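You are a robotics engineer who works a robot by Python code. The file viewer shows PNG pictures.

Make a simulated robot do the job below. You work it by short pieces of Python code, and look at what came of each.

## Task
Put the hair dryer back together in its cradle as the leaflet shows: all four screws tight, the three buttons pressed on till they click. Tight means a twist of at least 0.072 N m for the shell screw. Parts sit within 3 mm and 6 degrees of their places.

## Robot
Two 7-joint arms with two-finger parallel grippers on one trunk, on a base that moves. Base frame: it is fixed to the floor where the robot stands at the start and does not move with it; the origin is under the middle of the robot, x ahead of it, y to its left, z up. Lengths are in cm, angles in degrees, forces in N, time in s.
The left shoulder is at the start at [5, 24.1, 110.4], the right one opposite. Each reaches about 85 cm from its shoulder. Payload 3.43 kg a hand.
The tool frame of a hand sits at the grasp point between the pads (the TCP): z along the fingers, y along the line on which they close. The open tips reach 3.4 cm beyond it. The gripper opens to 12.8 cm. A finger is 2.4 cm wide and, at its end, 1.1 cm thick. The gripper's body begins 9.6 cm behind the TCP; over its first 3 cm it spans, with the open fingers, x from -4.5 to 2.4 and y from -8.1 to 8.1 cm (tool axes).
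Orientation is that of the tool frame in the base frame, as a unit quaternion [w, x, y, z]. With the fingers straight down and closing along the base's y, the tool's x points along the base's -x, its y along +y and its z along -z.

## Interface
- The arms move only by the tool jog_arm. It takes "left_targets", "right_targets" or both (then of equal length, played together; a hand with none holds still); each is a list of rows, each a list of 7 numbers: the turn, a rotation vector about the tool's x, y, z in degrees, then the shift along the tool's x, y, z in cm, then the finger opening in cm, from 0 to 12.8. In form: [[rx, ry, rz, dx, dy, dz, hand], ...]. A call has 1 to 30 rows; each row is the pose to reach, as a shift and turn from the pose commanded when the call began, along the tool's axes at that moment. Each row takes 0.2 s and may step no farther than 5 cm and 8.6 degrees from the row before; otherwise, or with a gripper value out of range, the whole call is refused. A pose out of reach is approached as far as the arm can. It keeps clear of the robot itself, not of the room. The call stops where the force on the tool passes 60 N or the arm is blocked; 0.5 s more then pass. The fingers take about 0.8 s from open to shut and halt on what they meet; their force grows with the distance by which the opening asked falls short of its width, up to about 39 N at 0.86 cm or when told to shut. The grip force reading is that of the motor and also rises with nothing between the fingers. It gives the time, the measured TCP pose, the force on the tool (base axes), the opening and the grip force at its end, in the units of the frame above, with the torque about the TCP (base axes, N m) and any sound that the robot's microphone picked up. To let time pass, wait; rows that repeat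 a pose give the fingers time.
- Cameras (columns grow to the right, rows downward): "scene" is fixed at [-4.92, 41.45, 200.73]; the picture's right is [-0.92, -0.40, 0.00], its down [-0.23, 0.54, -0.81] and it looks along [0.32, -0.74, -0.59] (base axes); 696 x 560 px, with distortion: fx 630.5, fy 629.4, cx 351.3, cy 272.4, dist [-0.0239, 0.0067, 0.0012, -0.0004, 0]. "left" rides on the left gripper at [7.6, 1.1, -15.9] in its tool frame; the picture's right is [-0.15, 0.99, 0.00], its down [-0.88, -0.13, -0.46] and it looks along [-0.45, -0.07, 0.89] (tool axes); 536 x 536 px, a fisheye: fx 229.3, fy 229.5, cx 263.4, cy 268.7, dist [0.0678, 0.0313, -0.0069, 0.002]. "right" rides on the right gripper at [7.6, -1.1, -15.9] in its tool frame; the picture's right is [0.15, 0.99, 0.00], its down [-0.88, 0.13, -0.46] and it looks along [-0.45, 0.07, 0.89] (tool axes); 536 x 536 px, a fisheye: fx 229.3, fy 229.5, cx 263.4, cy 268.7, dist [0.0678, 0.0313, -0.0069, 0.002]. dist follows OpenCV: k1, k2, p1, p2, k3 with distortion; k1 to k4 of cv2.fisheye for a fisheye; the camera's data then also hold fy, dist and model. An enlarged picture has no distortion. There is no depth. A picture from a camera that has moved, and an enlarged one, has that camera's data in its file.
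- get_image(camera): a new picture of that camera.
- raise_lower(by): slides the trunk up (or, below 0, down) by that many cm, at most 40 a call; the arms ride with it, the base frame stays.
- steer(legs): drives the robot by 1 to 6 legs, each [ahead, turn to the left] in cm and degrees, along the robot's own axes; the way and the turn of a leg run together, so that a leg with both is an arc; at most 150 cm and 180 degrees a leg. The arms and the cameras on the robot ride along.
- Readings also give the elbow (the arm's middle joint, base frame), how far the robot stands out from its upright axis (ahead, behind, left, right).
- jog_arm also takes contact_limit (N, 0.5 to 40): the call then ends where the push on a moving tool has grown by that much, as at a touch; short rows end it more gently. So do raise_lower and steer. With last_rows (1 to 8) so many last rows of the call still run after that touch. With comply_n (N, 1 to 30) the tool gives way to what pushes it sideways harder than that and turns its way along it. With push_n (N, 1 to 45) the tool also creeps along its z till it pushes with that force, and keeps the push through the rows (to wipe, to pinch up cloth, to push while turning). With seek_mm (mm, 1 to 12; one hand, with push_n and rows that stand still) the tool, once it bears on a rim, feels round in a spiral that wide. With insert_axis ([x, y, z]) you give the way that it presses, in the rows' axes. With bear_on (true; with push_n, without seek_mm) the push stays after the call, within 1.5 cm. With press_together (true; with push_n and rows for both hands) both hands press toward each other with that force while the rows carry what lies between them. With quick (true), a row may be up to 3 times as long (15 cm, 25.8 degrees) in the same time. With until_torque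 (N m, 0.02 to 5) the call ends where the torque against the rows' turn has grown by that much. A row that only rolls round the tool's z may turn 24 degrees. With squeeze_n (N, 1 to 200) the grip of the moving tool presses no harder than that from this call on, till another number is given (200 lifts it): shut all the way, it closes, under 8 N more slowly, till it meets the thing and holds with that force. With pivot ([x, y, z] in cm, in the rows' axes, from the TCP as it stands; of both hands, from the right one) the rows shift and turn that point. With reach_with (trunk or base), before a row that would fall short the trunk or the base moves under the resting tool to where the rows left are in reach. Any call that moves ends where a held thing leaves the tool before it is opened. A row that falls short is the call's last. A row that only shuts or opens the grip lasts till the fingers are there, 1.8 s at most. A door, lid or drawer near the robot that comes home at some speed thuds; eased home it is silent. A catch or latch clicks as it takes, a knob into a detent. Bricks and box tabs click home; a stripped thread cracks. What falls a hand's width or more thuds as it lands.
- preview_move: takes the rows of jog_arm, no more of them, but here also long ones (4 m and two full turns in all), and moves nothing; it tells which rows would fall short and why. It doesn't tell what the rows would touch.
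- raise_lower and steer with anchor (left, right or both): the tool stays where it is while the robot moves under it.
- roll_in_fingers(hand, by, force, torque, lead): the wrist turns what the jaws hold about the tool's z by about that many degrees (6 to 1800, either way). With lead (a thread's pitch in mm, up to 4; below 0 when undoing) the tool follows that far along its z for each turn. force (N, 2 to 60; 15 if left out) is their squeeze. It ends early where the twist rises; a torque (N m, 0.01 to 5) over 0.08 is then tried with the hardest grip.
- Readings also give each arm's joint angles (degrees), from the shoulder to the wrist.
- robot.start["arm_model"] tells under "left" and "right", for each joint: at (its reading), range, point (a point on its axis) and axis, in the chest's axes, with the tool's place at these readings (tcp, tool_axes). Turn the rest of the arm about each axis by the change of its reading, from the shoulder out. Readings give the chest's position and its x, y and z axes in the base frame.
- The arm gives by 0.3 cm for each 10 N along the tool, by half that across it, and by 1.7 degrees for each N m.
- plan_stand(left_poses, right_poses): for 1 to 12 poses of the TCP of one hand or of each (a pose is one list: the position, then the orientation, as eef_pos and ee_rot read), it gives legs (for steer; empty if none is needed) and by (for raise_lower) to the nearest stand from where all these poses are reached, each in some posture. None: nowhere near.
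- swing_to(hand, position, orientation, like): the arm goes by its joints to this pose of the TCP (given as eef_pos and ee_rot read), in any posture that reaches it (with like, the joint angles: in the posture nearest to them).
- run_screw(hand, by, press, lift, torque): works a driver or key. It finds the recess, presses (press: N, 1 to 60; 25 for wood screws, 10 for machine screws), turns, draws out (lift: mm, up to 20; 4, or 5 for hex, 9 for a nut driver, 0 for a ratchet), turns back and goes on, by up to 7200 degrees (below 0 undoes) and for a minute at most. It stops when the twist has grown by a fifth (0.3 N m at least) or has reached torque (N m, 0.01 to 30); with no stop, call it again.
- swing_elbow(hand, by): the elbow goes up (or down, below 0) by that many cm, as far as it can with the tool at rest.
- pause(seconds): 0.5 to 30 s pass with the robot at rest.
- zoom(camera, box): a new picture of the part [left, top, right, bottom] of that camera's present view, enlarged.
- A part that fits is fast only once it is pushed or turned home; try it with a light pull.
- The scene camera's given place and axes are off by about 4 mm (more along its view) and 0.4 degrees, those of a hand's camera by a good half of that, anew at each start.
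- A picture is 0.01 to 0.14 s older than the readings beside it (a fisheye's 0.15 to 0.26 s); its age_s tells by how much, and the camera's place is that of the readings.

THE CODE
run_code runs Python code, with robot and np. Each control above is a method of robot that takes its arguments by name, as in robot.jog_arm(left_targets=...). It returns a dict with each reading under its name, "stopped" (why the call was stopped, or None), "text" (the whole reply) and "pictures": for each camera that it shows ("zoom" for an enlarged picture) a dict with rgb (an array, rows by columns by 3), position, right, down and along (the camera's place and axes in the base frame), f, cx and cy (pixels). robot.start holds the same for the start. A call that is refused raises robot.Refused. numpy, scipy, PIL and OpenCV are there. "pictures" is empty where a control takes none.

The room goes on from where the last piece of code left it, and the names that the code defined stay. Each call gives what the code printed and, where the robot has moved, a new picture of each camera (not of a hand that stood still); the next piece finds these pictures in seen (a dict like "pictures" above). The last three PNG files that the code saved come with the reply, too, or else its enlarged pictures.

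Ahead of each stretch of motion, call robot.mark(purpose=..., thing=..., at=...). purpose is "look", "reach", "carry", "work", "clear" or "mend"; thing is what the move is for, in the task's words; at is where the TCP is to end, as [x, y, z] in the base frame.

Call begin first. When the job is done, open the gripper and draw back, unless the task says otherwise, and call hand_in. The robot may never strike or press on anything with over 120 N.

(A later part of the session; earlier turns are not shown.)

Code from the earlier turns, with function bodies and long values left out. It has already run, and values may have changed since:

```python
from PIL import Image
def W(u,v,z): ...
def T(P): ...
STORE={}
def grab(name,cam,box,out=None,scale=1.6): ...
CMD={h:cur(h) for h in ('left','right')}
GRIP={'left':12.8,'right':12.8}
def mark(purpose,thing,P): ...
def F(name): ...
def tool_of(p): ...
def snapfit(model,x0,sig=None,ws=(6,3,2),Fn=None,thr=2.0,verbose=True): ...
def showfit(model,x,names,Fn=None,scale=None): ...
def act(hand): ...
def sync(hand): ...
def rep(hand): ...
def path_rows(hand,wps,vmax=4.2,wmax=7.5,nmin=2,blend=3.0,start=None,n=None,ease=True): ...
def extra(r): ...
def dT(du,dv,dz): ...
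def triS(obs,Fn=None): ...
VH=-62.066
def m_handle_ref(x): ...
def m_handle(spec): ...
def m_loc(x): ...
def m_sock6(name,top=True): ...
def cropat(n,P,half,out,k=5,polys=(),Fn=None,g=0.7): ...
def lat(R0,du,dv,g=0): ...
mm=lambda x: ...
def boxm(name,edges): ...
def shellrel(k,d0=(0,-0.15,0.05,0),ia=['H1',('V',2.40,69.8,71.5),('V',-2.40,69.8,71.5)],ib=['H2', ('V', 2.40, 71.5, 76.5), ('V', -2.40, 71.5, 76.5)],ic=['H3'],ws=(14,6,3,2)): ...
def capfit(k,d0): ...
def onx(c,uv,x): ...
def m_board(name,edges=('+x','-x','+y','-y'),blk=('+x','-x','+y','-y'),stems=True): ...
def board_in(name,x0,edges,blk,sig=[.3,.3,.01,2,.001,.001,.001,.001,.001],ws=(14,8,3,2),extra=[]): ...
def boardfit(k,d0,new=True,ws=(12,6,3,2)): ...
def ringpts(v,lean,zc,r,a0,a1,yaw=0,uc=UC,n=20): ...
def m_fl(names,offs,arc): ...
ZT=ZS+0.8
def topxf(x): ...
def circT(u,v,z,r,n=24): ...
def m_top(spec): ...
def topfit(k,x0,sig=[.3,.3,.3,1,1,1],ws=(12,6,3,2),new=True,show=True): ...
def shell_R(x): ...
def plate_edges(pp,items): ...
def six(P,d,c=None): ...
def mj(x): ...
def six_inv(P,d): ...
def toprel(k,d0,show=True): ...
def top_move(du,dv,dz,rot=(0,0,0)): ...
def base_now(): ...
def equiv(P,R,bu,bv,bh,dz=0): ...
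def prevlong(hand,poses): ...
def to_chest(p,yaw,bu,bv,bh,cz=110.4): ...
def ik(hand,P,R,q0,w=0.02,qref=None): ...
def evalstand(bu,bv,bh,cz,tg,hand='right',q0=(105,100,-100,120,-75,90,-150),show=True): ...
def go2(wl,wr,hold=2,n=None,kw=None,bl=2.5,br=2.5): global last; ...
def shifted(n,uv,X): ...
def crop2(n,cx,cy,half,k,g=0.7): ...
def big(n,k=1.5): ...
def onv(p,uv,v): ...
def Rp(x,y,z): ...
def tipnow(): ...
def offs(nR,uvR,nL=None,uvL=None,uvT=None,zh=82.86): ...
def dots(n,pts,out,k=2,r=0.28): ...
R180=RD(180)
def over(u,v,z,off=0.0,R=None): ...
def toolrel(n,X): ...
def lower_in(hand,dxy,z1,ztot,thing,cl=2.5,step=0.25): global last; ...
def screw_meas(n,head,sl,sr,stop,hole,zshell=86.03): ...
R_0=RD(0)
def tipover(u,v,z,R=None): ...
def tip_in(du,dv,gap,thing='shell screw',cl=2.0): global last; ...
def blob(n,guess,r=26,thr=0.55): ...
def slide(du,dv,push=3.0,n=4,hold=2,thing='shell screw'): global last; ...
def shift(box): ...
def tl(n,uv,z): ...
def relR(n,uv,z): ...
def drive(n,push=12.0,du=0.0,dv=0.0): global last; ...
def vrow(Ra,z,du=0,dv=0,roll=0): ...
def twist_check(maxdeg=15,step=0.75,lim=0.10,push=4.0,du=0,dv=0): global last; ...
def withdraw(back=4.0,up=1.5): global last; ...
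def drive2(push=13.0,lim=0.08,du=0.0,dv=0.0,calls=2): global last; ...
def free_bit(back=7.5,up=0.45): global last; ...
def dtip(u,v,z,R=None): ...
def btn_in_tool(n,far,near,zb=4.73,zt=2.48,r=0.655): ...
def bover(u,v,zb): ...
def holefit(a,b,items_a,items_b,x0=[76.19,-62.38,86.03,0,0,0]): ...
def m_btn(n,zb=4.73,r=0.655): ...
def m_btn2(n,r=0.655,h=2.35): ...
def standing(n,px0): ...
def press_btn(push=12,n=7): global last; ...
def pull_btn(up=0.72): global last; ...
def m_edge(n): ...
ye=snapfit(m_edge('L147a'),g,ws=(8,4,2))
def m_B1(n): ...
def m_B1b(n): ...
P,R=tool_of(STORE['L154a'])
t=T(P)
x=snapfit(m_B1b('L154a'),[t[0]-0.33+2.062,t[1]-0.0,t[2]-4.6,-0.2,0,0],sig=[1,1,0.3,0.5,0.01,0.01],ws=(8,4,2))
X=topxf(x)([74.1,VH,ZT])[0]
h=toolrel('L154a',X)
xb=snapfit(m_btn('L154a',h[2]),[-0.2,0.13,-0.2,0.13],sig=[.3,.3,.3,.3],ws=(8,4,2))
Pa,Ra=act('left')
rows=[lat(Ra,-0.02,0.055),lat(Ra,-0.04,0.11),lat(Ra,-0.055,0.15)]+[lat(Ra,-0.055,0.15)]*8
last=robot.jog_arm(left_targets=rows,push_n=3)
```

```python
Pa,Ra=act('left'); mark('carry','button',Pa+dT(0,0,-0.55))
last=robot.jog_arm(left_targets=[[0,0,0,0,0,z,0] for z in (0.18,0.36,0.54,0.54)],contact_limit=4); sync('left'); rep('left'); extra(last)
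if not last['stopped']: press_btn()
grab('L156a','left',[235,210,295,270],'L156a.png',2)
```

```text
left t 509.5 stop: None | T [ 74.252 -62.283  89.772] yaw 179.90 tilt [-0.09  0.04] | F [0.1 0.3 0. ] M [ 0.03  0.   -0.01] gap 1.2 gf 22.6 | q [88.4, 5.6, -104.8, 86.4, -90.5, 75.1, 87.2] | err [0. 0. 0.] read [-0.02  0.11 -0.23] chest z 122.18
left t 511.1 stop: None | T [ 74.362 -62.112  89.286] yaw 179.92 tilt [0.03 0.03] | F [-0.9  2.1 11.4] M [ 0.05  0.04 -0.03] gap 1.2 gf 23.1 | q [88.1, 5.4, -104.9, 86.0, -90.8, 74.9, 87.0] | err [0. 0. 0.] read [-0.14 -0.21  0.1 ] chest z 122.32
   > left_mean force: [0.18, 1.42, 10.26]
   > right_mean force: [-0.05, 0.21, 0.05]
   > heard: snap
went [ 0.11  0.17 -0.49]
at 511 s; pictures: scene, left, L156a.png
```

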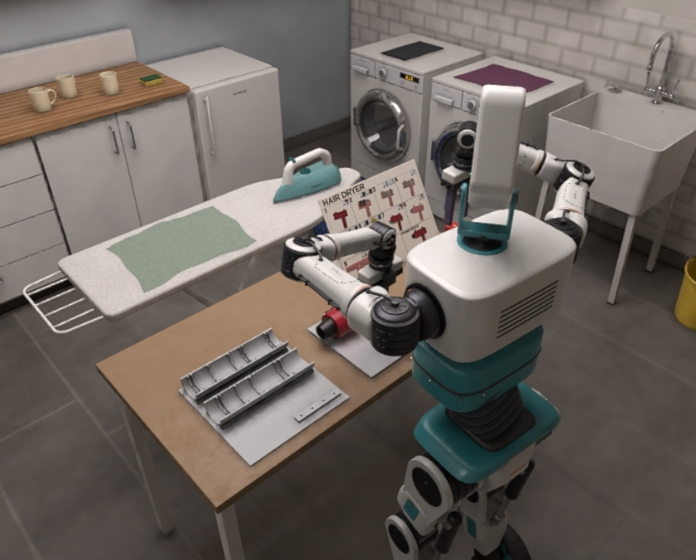

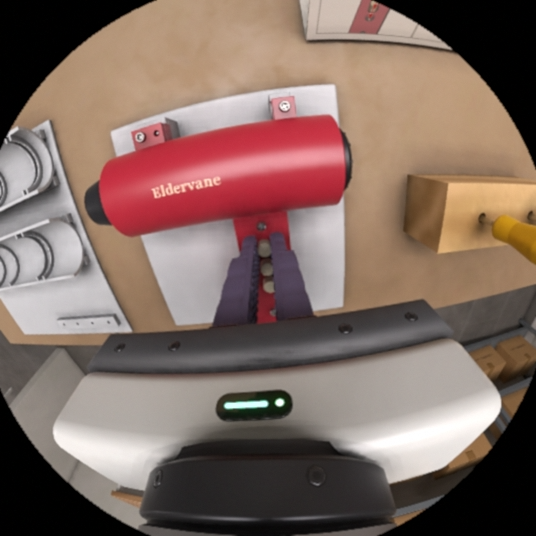

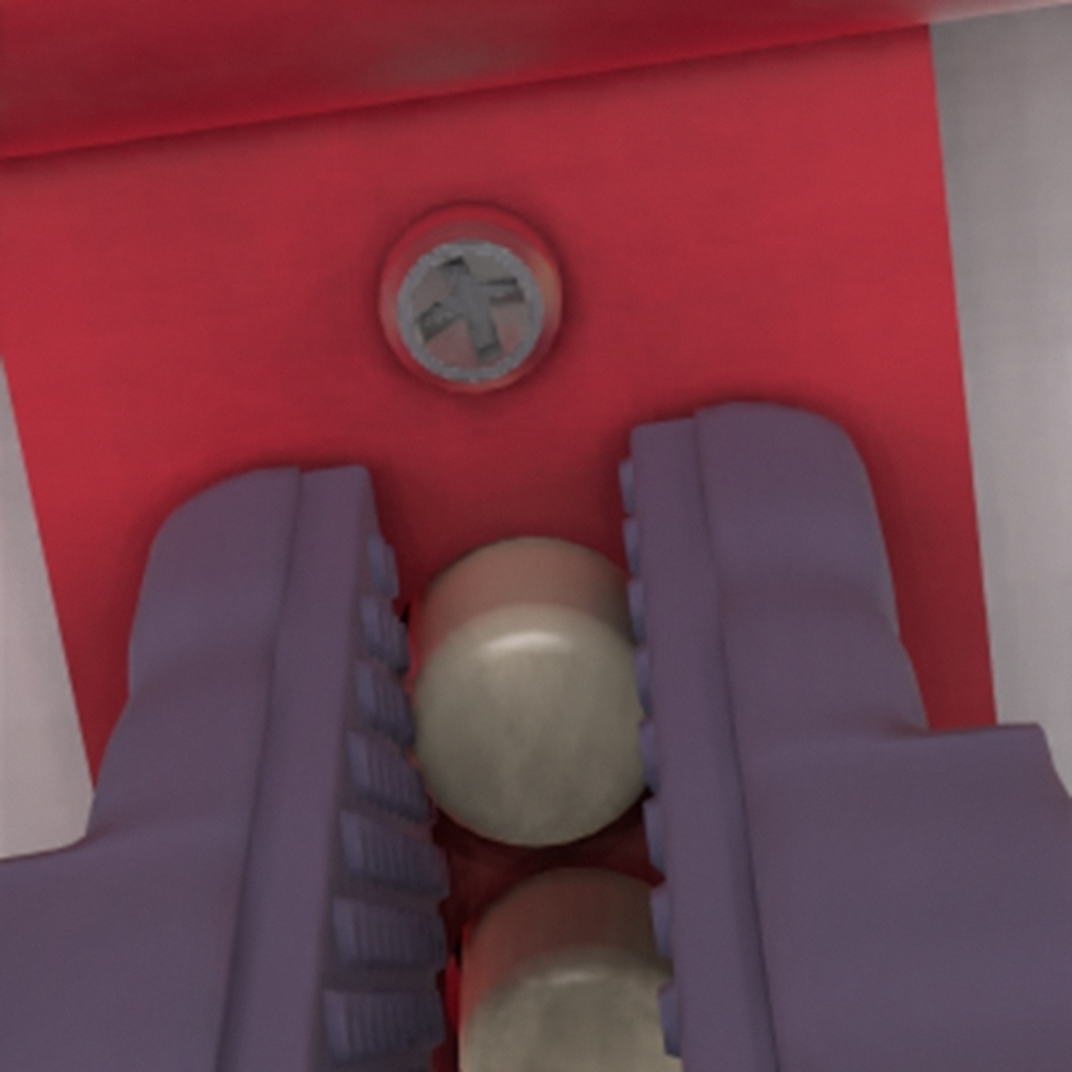

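```python
pull_btn(0.68)
grab('L157a','left',[235,210,295,270],None,2)
Image.fromarray(np.hstack([crop2(k,530,610,228,2) for k in ['L156a','L157a']])).save('cmp.png')
```

```text
left t 512.4 stop: None | T [ 74.366 -62.235  89.443] yaw 179.99 tilt [-0.08  0.11] | F [-0.  -0.4 -0.6] M [ 0.01  0.02 -0.01] gap 1.2 gf 22.3 | q [88.2, 5.5, -104.8, 86.2, -90.7, 75.0, 87.1] | err [0. 0. 0.] read [-0.16 -0.12 -0.01] chest z 122.3
   > left_mean force: [-0.43, 0.06, -0.25]
   > right_mean force: [-0.17, -0.04, -0.12]
went [ 0.   -0.12  0.16]
at 512 s; pictures: scene, cmp.png
```

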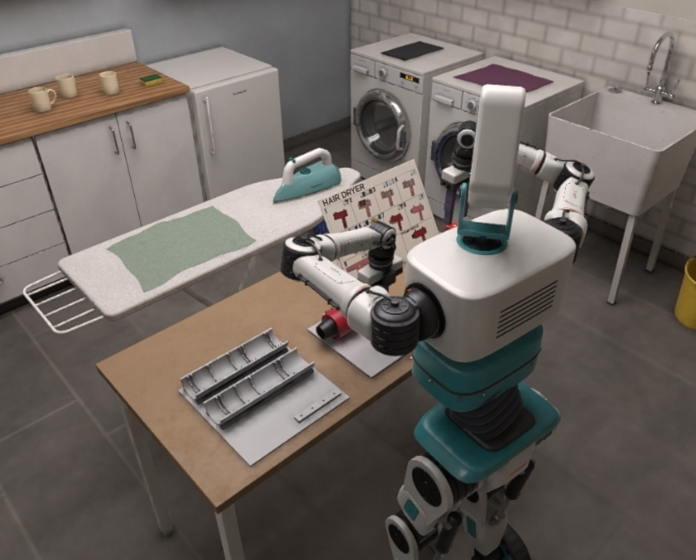

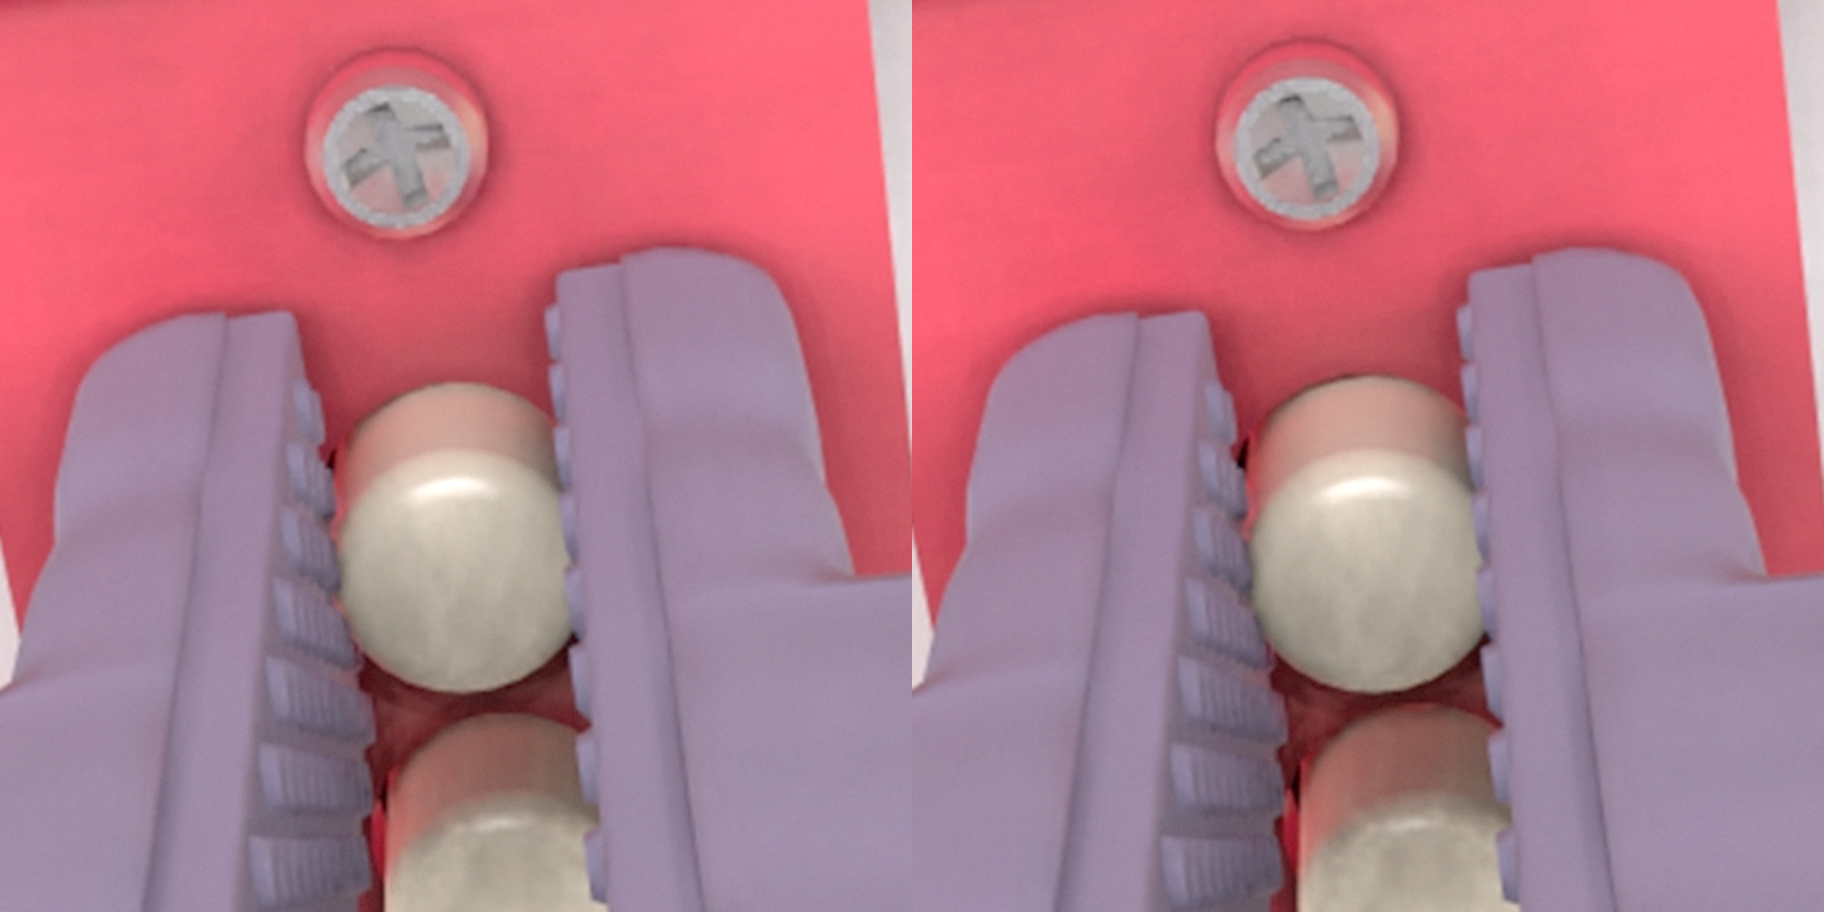

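```python
P0,R0=CMD['left']; Pt=W(64,-50,100); mark('clear','hair dryer',Pt)
last=robot.jog_arm(left_targets=[[0,0,0,0,0,0.15,0],[0,0,0,0,0,0.22,0],[0,0,0,0,0,0.22,2.8]]); sync('left'); GRIP['left']=2.8
P0,R0=CMD['left']; Pr,Rr=sync('right')
wl=[(P0+dT(0,0,3.5),R180,2.8,2.0),(Pt,R180,5.0)]
wr=[(Pr+dT(-1,0,1.0),Rr,5.8,2.0),(W(63,-88,108),R_0,5.8)]
for h,w in (('left',wl),('right',wr)):
    r=robot.preview_move(**{h+'_targets':path_rows(h,w,blend=2.5)[0]}); print(r['text']); assert 'every row' in r['text']
go2(wl,wr,hold=2)
```

```text
every row is in reach
every row is in reach
left t 515.4 stop: None | T [ 64.084 -49.948  99.852] yaw 180.03 tilt [-0.03 -0.1 ] | F [ 0.9 -0.1  0. ] M [0.01 0.03 0.01] gap 5.0 gf 0.1 | q [100.8, 29.8, -98.2, 127.8, -84.3, 82.0, 103.1] | err [ 0.08  0.05 -0.15] read [-0.11  0.   -0.18] chest z 122.3
right t 515.4 stop: None | T [ 62.898 -87.986 107.949] yaw -0.13 tilt [ 0.04 -0.35] | F [ 0.8  0.  -0.1] M [-0.01  0.01  0.  ] gap 5.8 gf 0.2 | q [87.8, 71.1, -68.0, 127.1, 101.5, -106.4, 51.4] | err [-0.1   0.01 -0.05] read [ 0.02  0.05 -0.16] chest z 122.3
   > left_mean force: [0.03, 0.42, 0.42]
   > right_mean force: [-0.14, 0.48, 0.18]
at 515 s; pictures: scene, right, left
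```

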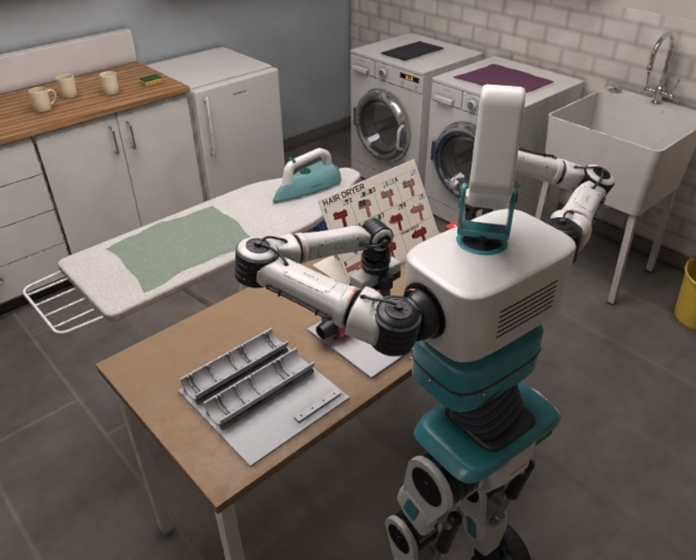

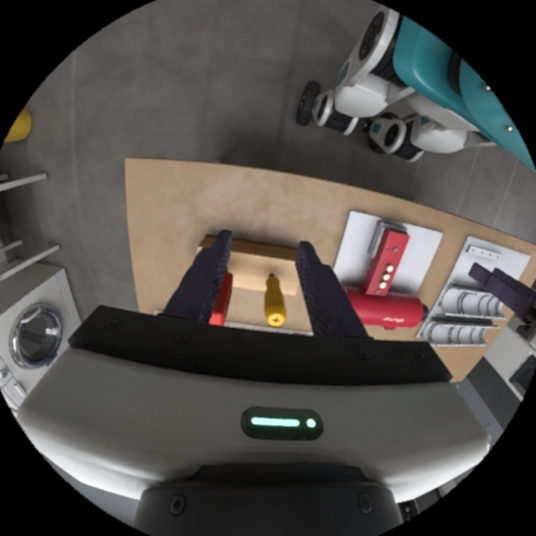

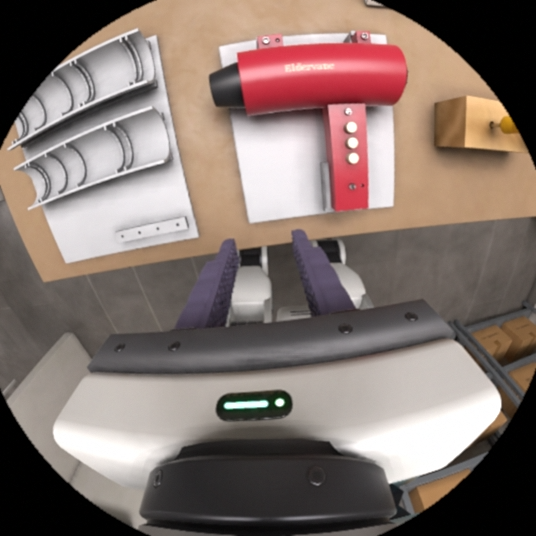

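```python
grab('L158a','left',[195,10,425,240],'L158a.png',2)
grab('L158b','left',[315,100,385,215],'L158b.png',1.8)
grab('R158a','right',[350,215,430,330],'R158a.png',1.8)
```

```text
at 515 s; pictures: L158a.png, L158b.png, R158a.png
```

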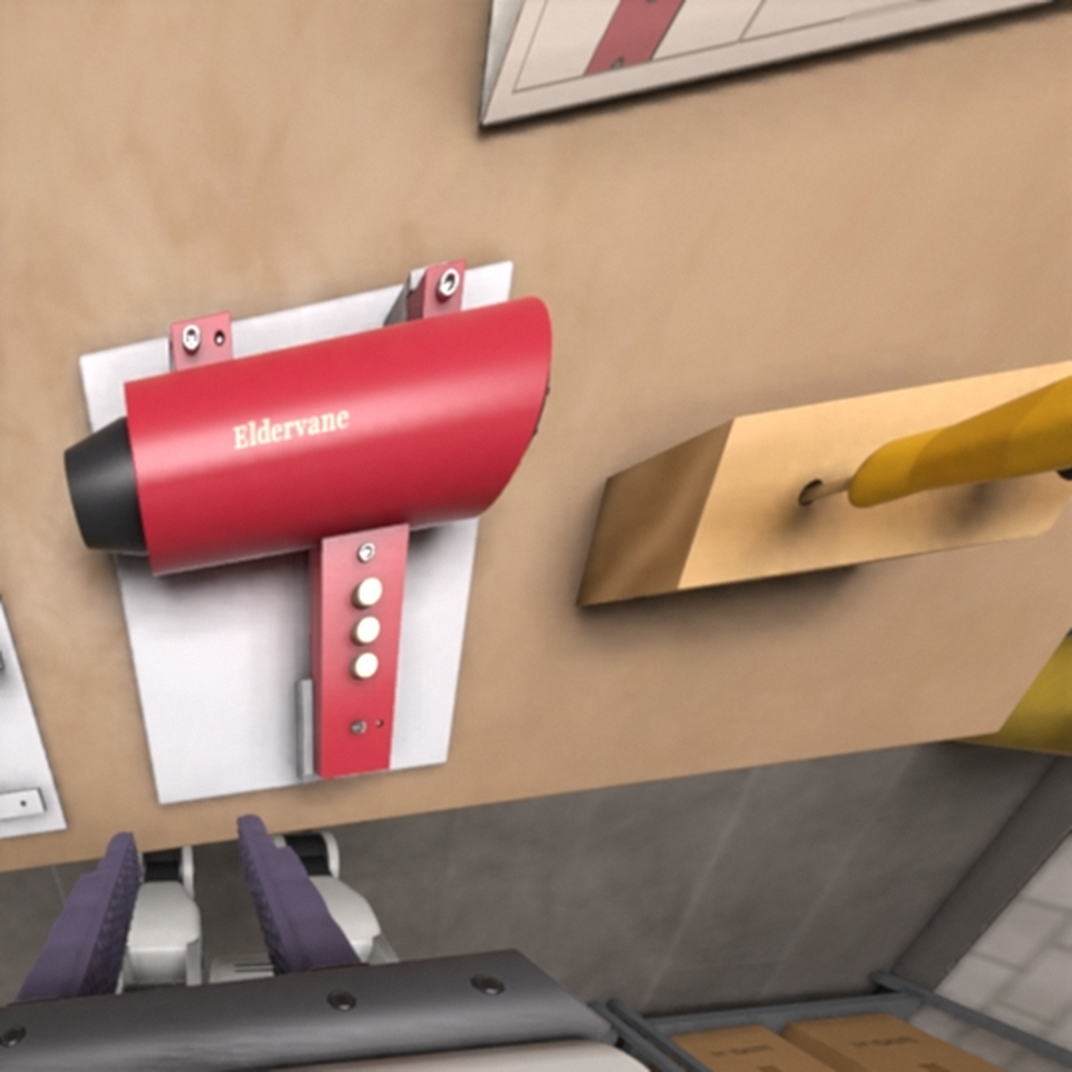

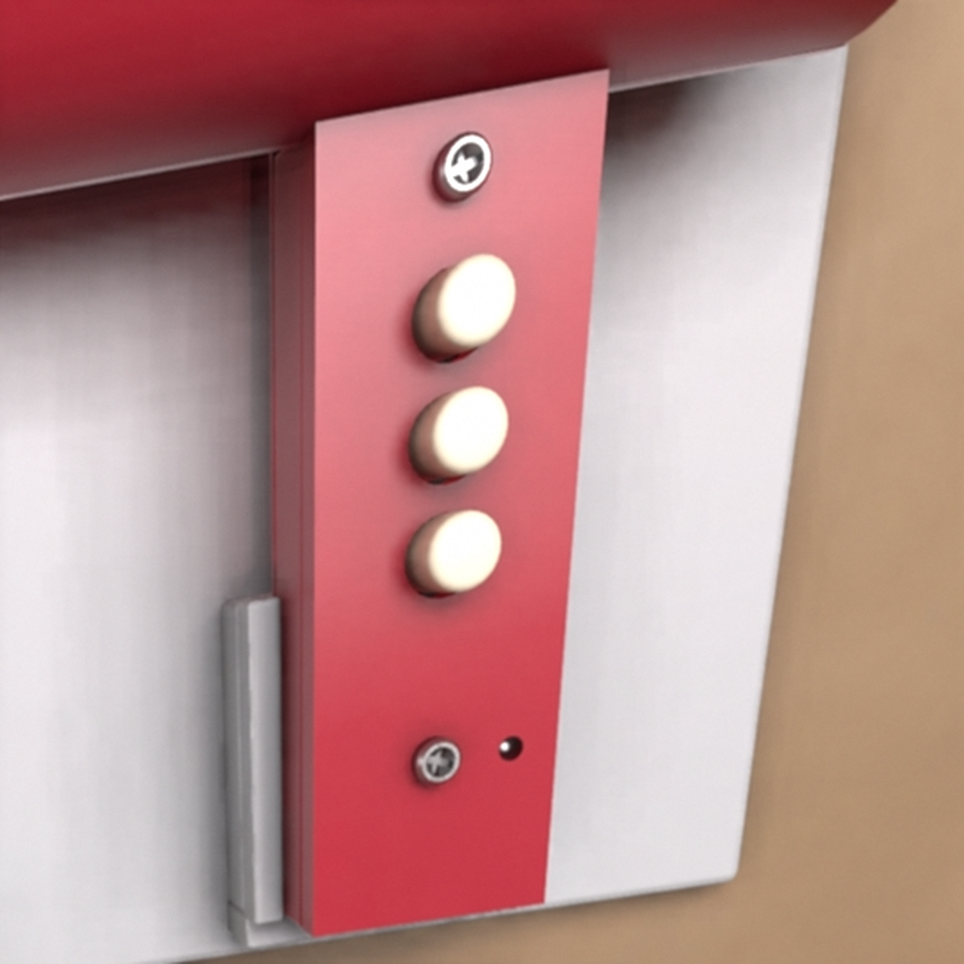

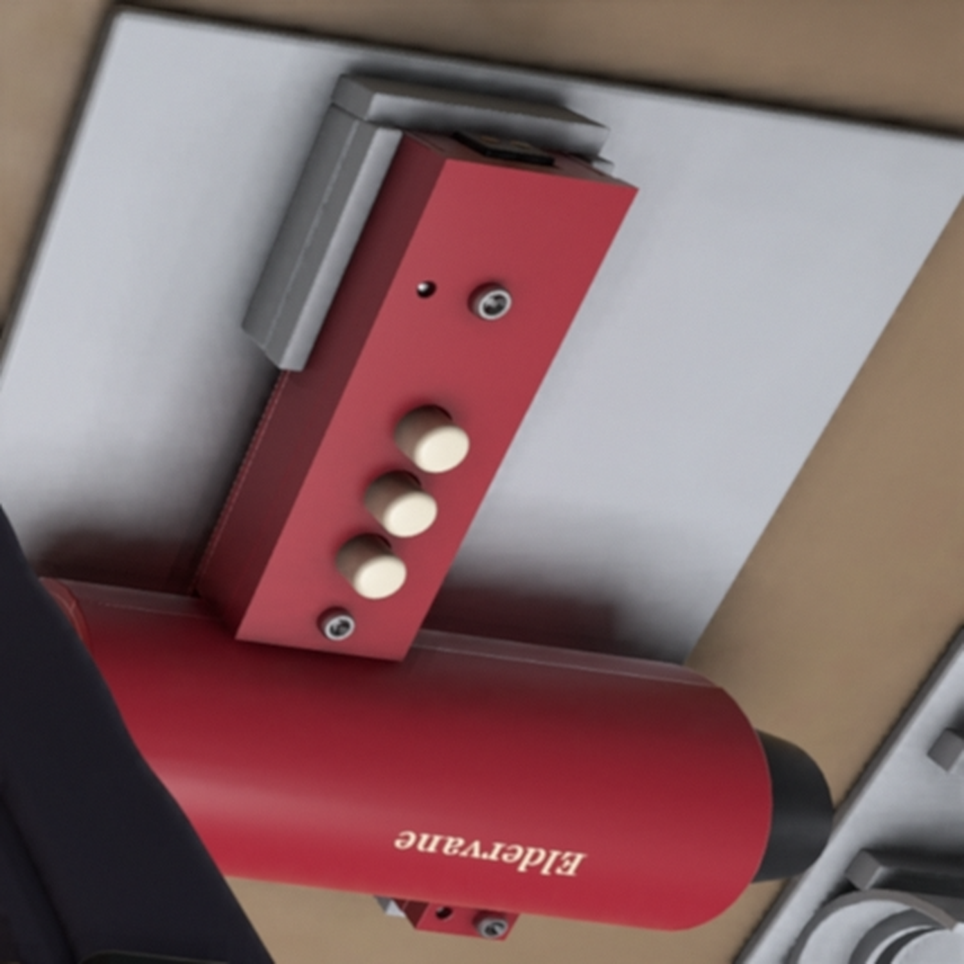

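```python
for nm,a,b in [('H2',(466,163),(339,627)),('B1',(479,298),(379,578)),('B2',(474,429),(409,515)),('B3',(467,550),(441,449)),('H1',(439,761),(493,303))]:
    X,res=triS([('L158b',*a),('R158a',*b)],F); print(nm,X.round(2),res)
grab('R158b','right',[170,215,350,345],'R158b.png',1.5)
grab('L158c','left',[425,60,535,170],'L158c.png',1.5)
grab('S158','scene',[160,150,480,480],'S158.png',1.3)
```

```text
H2 [ 76.19 -62.27  86.14] [0.04 0.04]
B1 [ 74.19 -62.33  86.82] [0.04 0.04]
B2 [ 72.27 -62.34  86.84] [0.03 0.03]
B3 [ 70.36 -62.32  86.83] [0.04 0.04]
H1 [ 66.64 -62.24  86.13] [0.03 0.03]
at 515 s; pictures: R158b.png, L158c.png, S158.png
```

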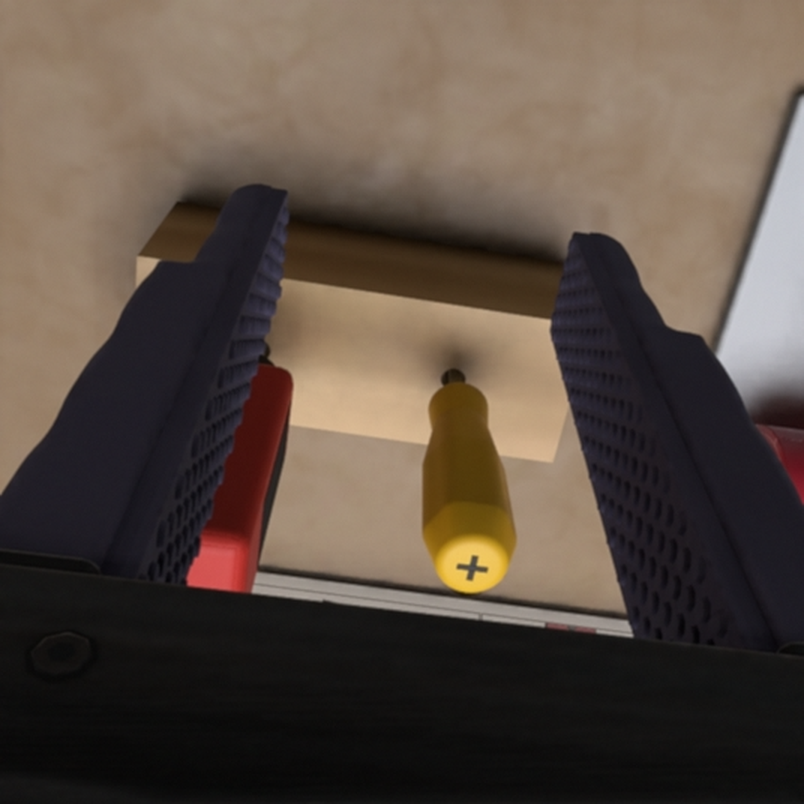

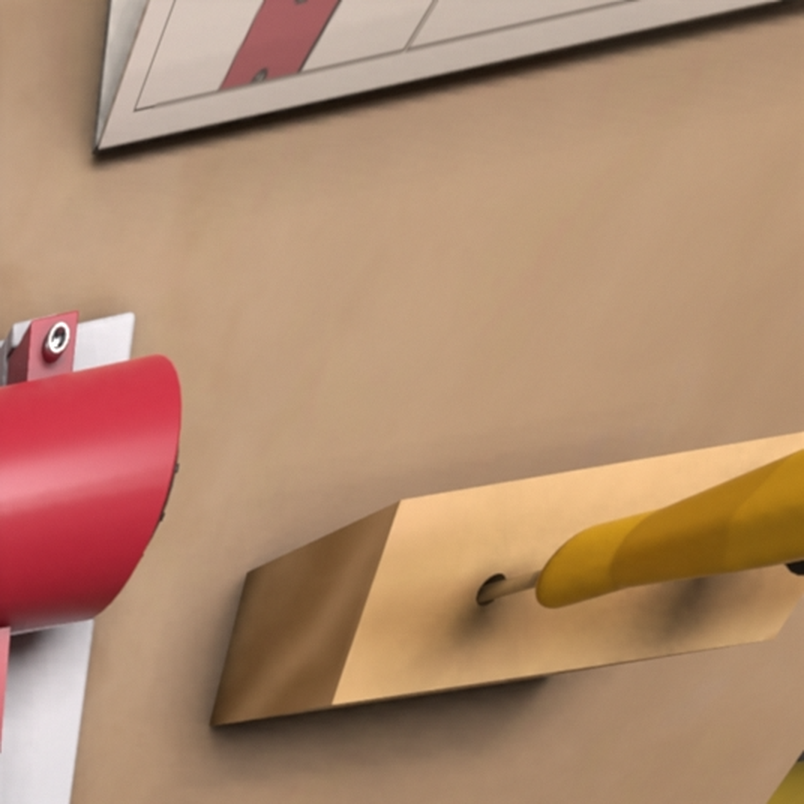

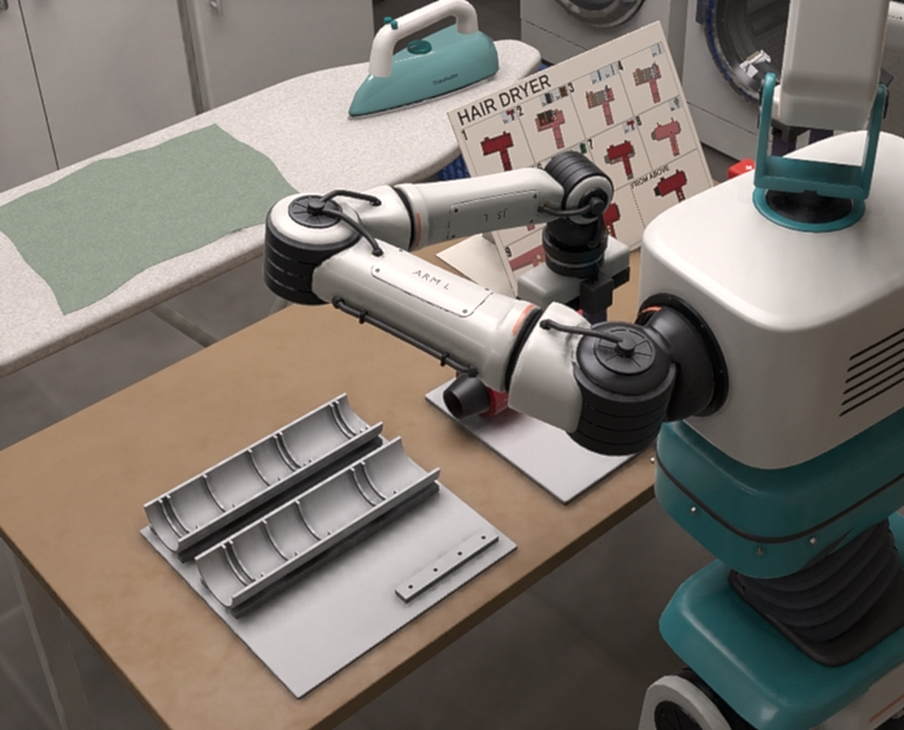

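Request:
hand_in()

```text
Handed in.
```

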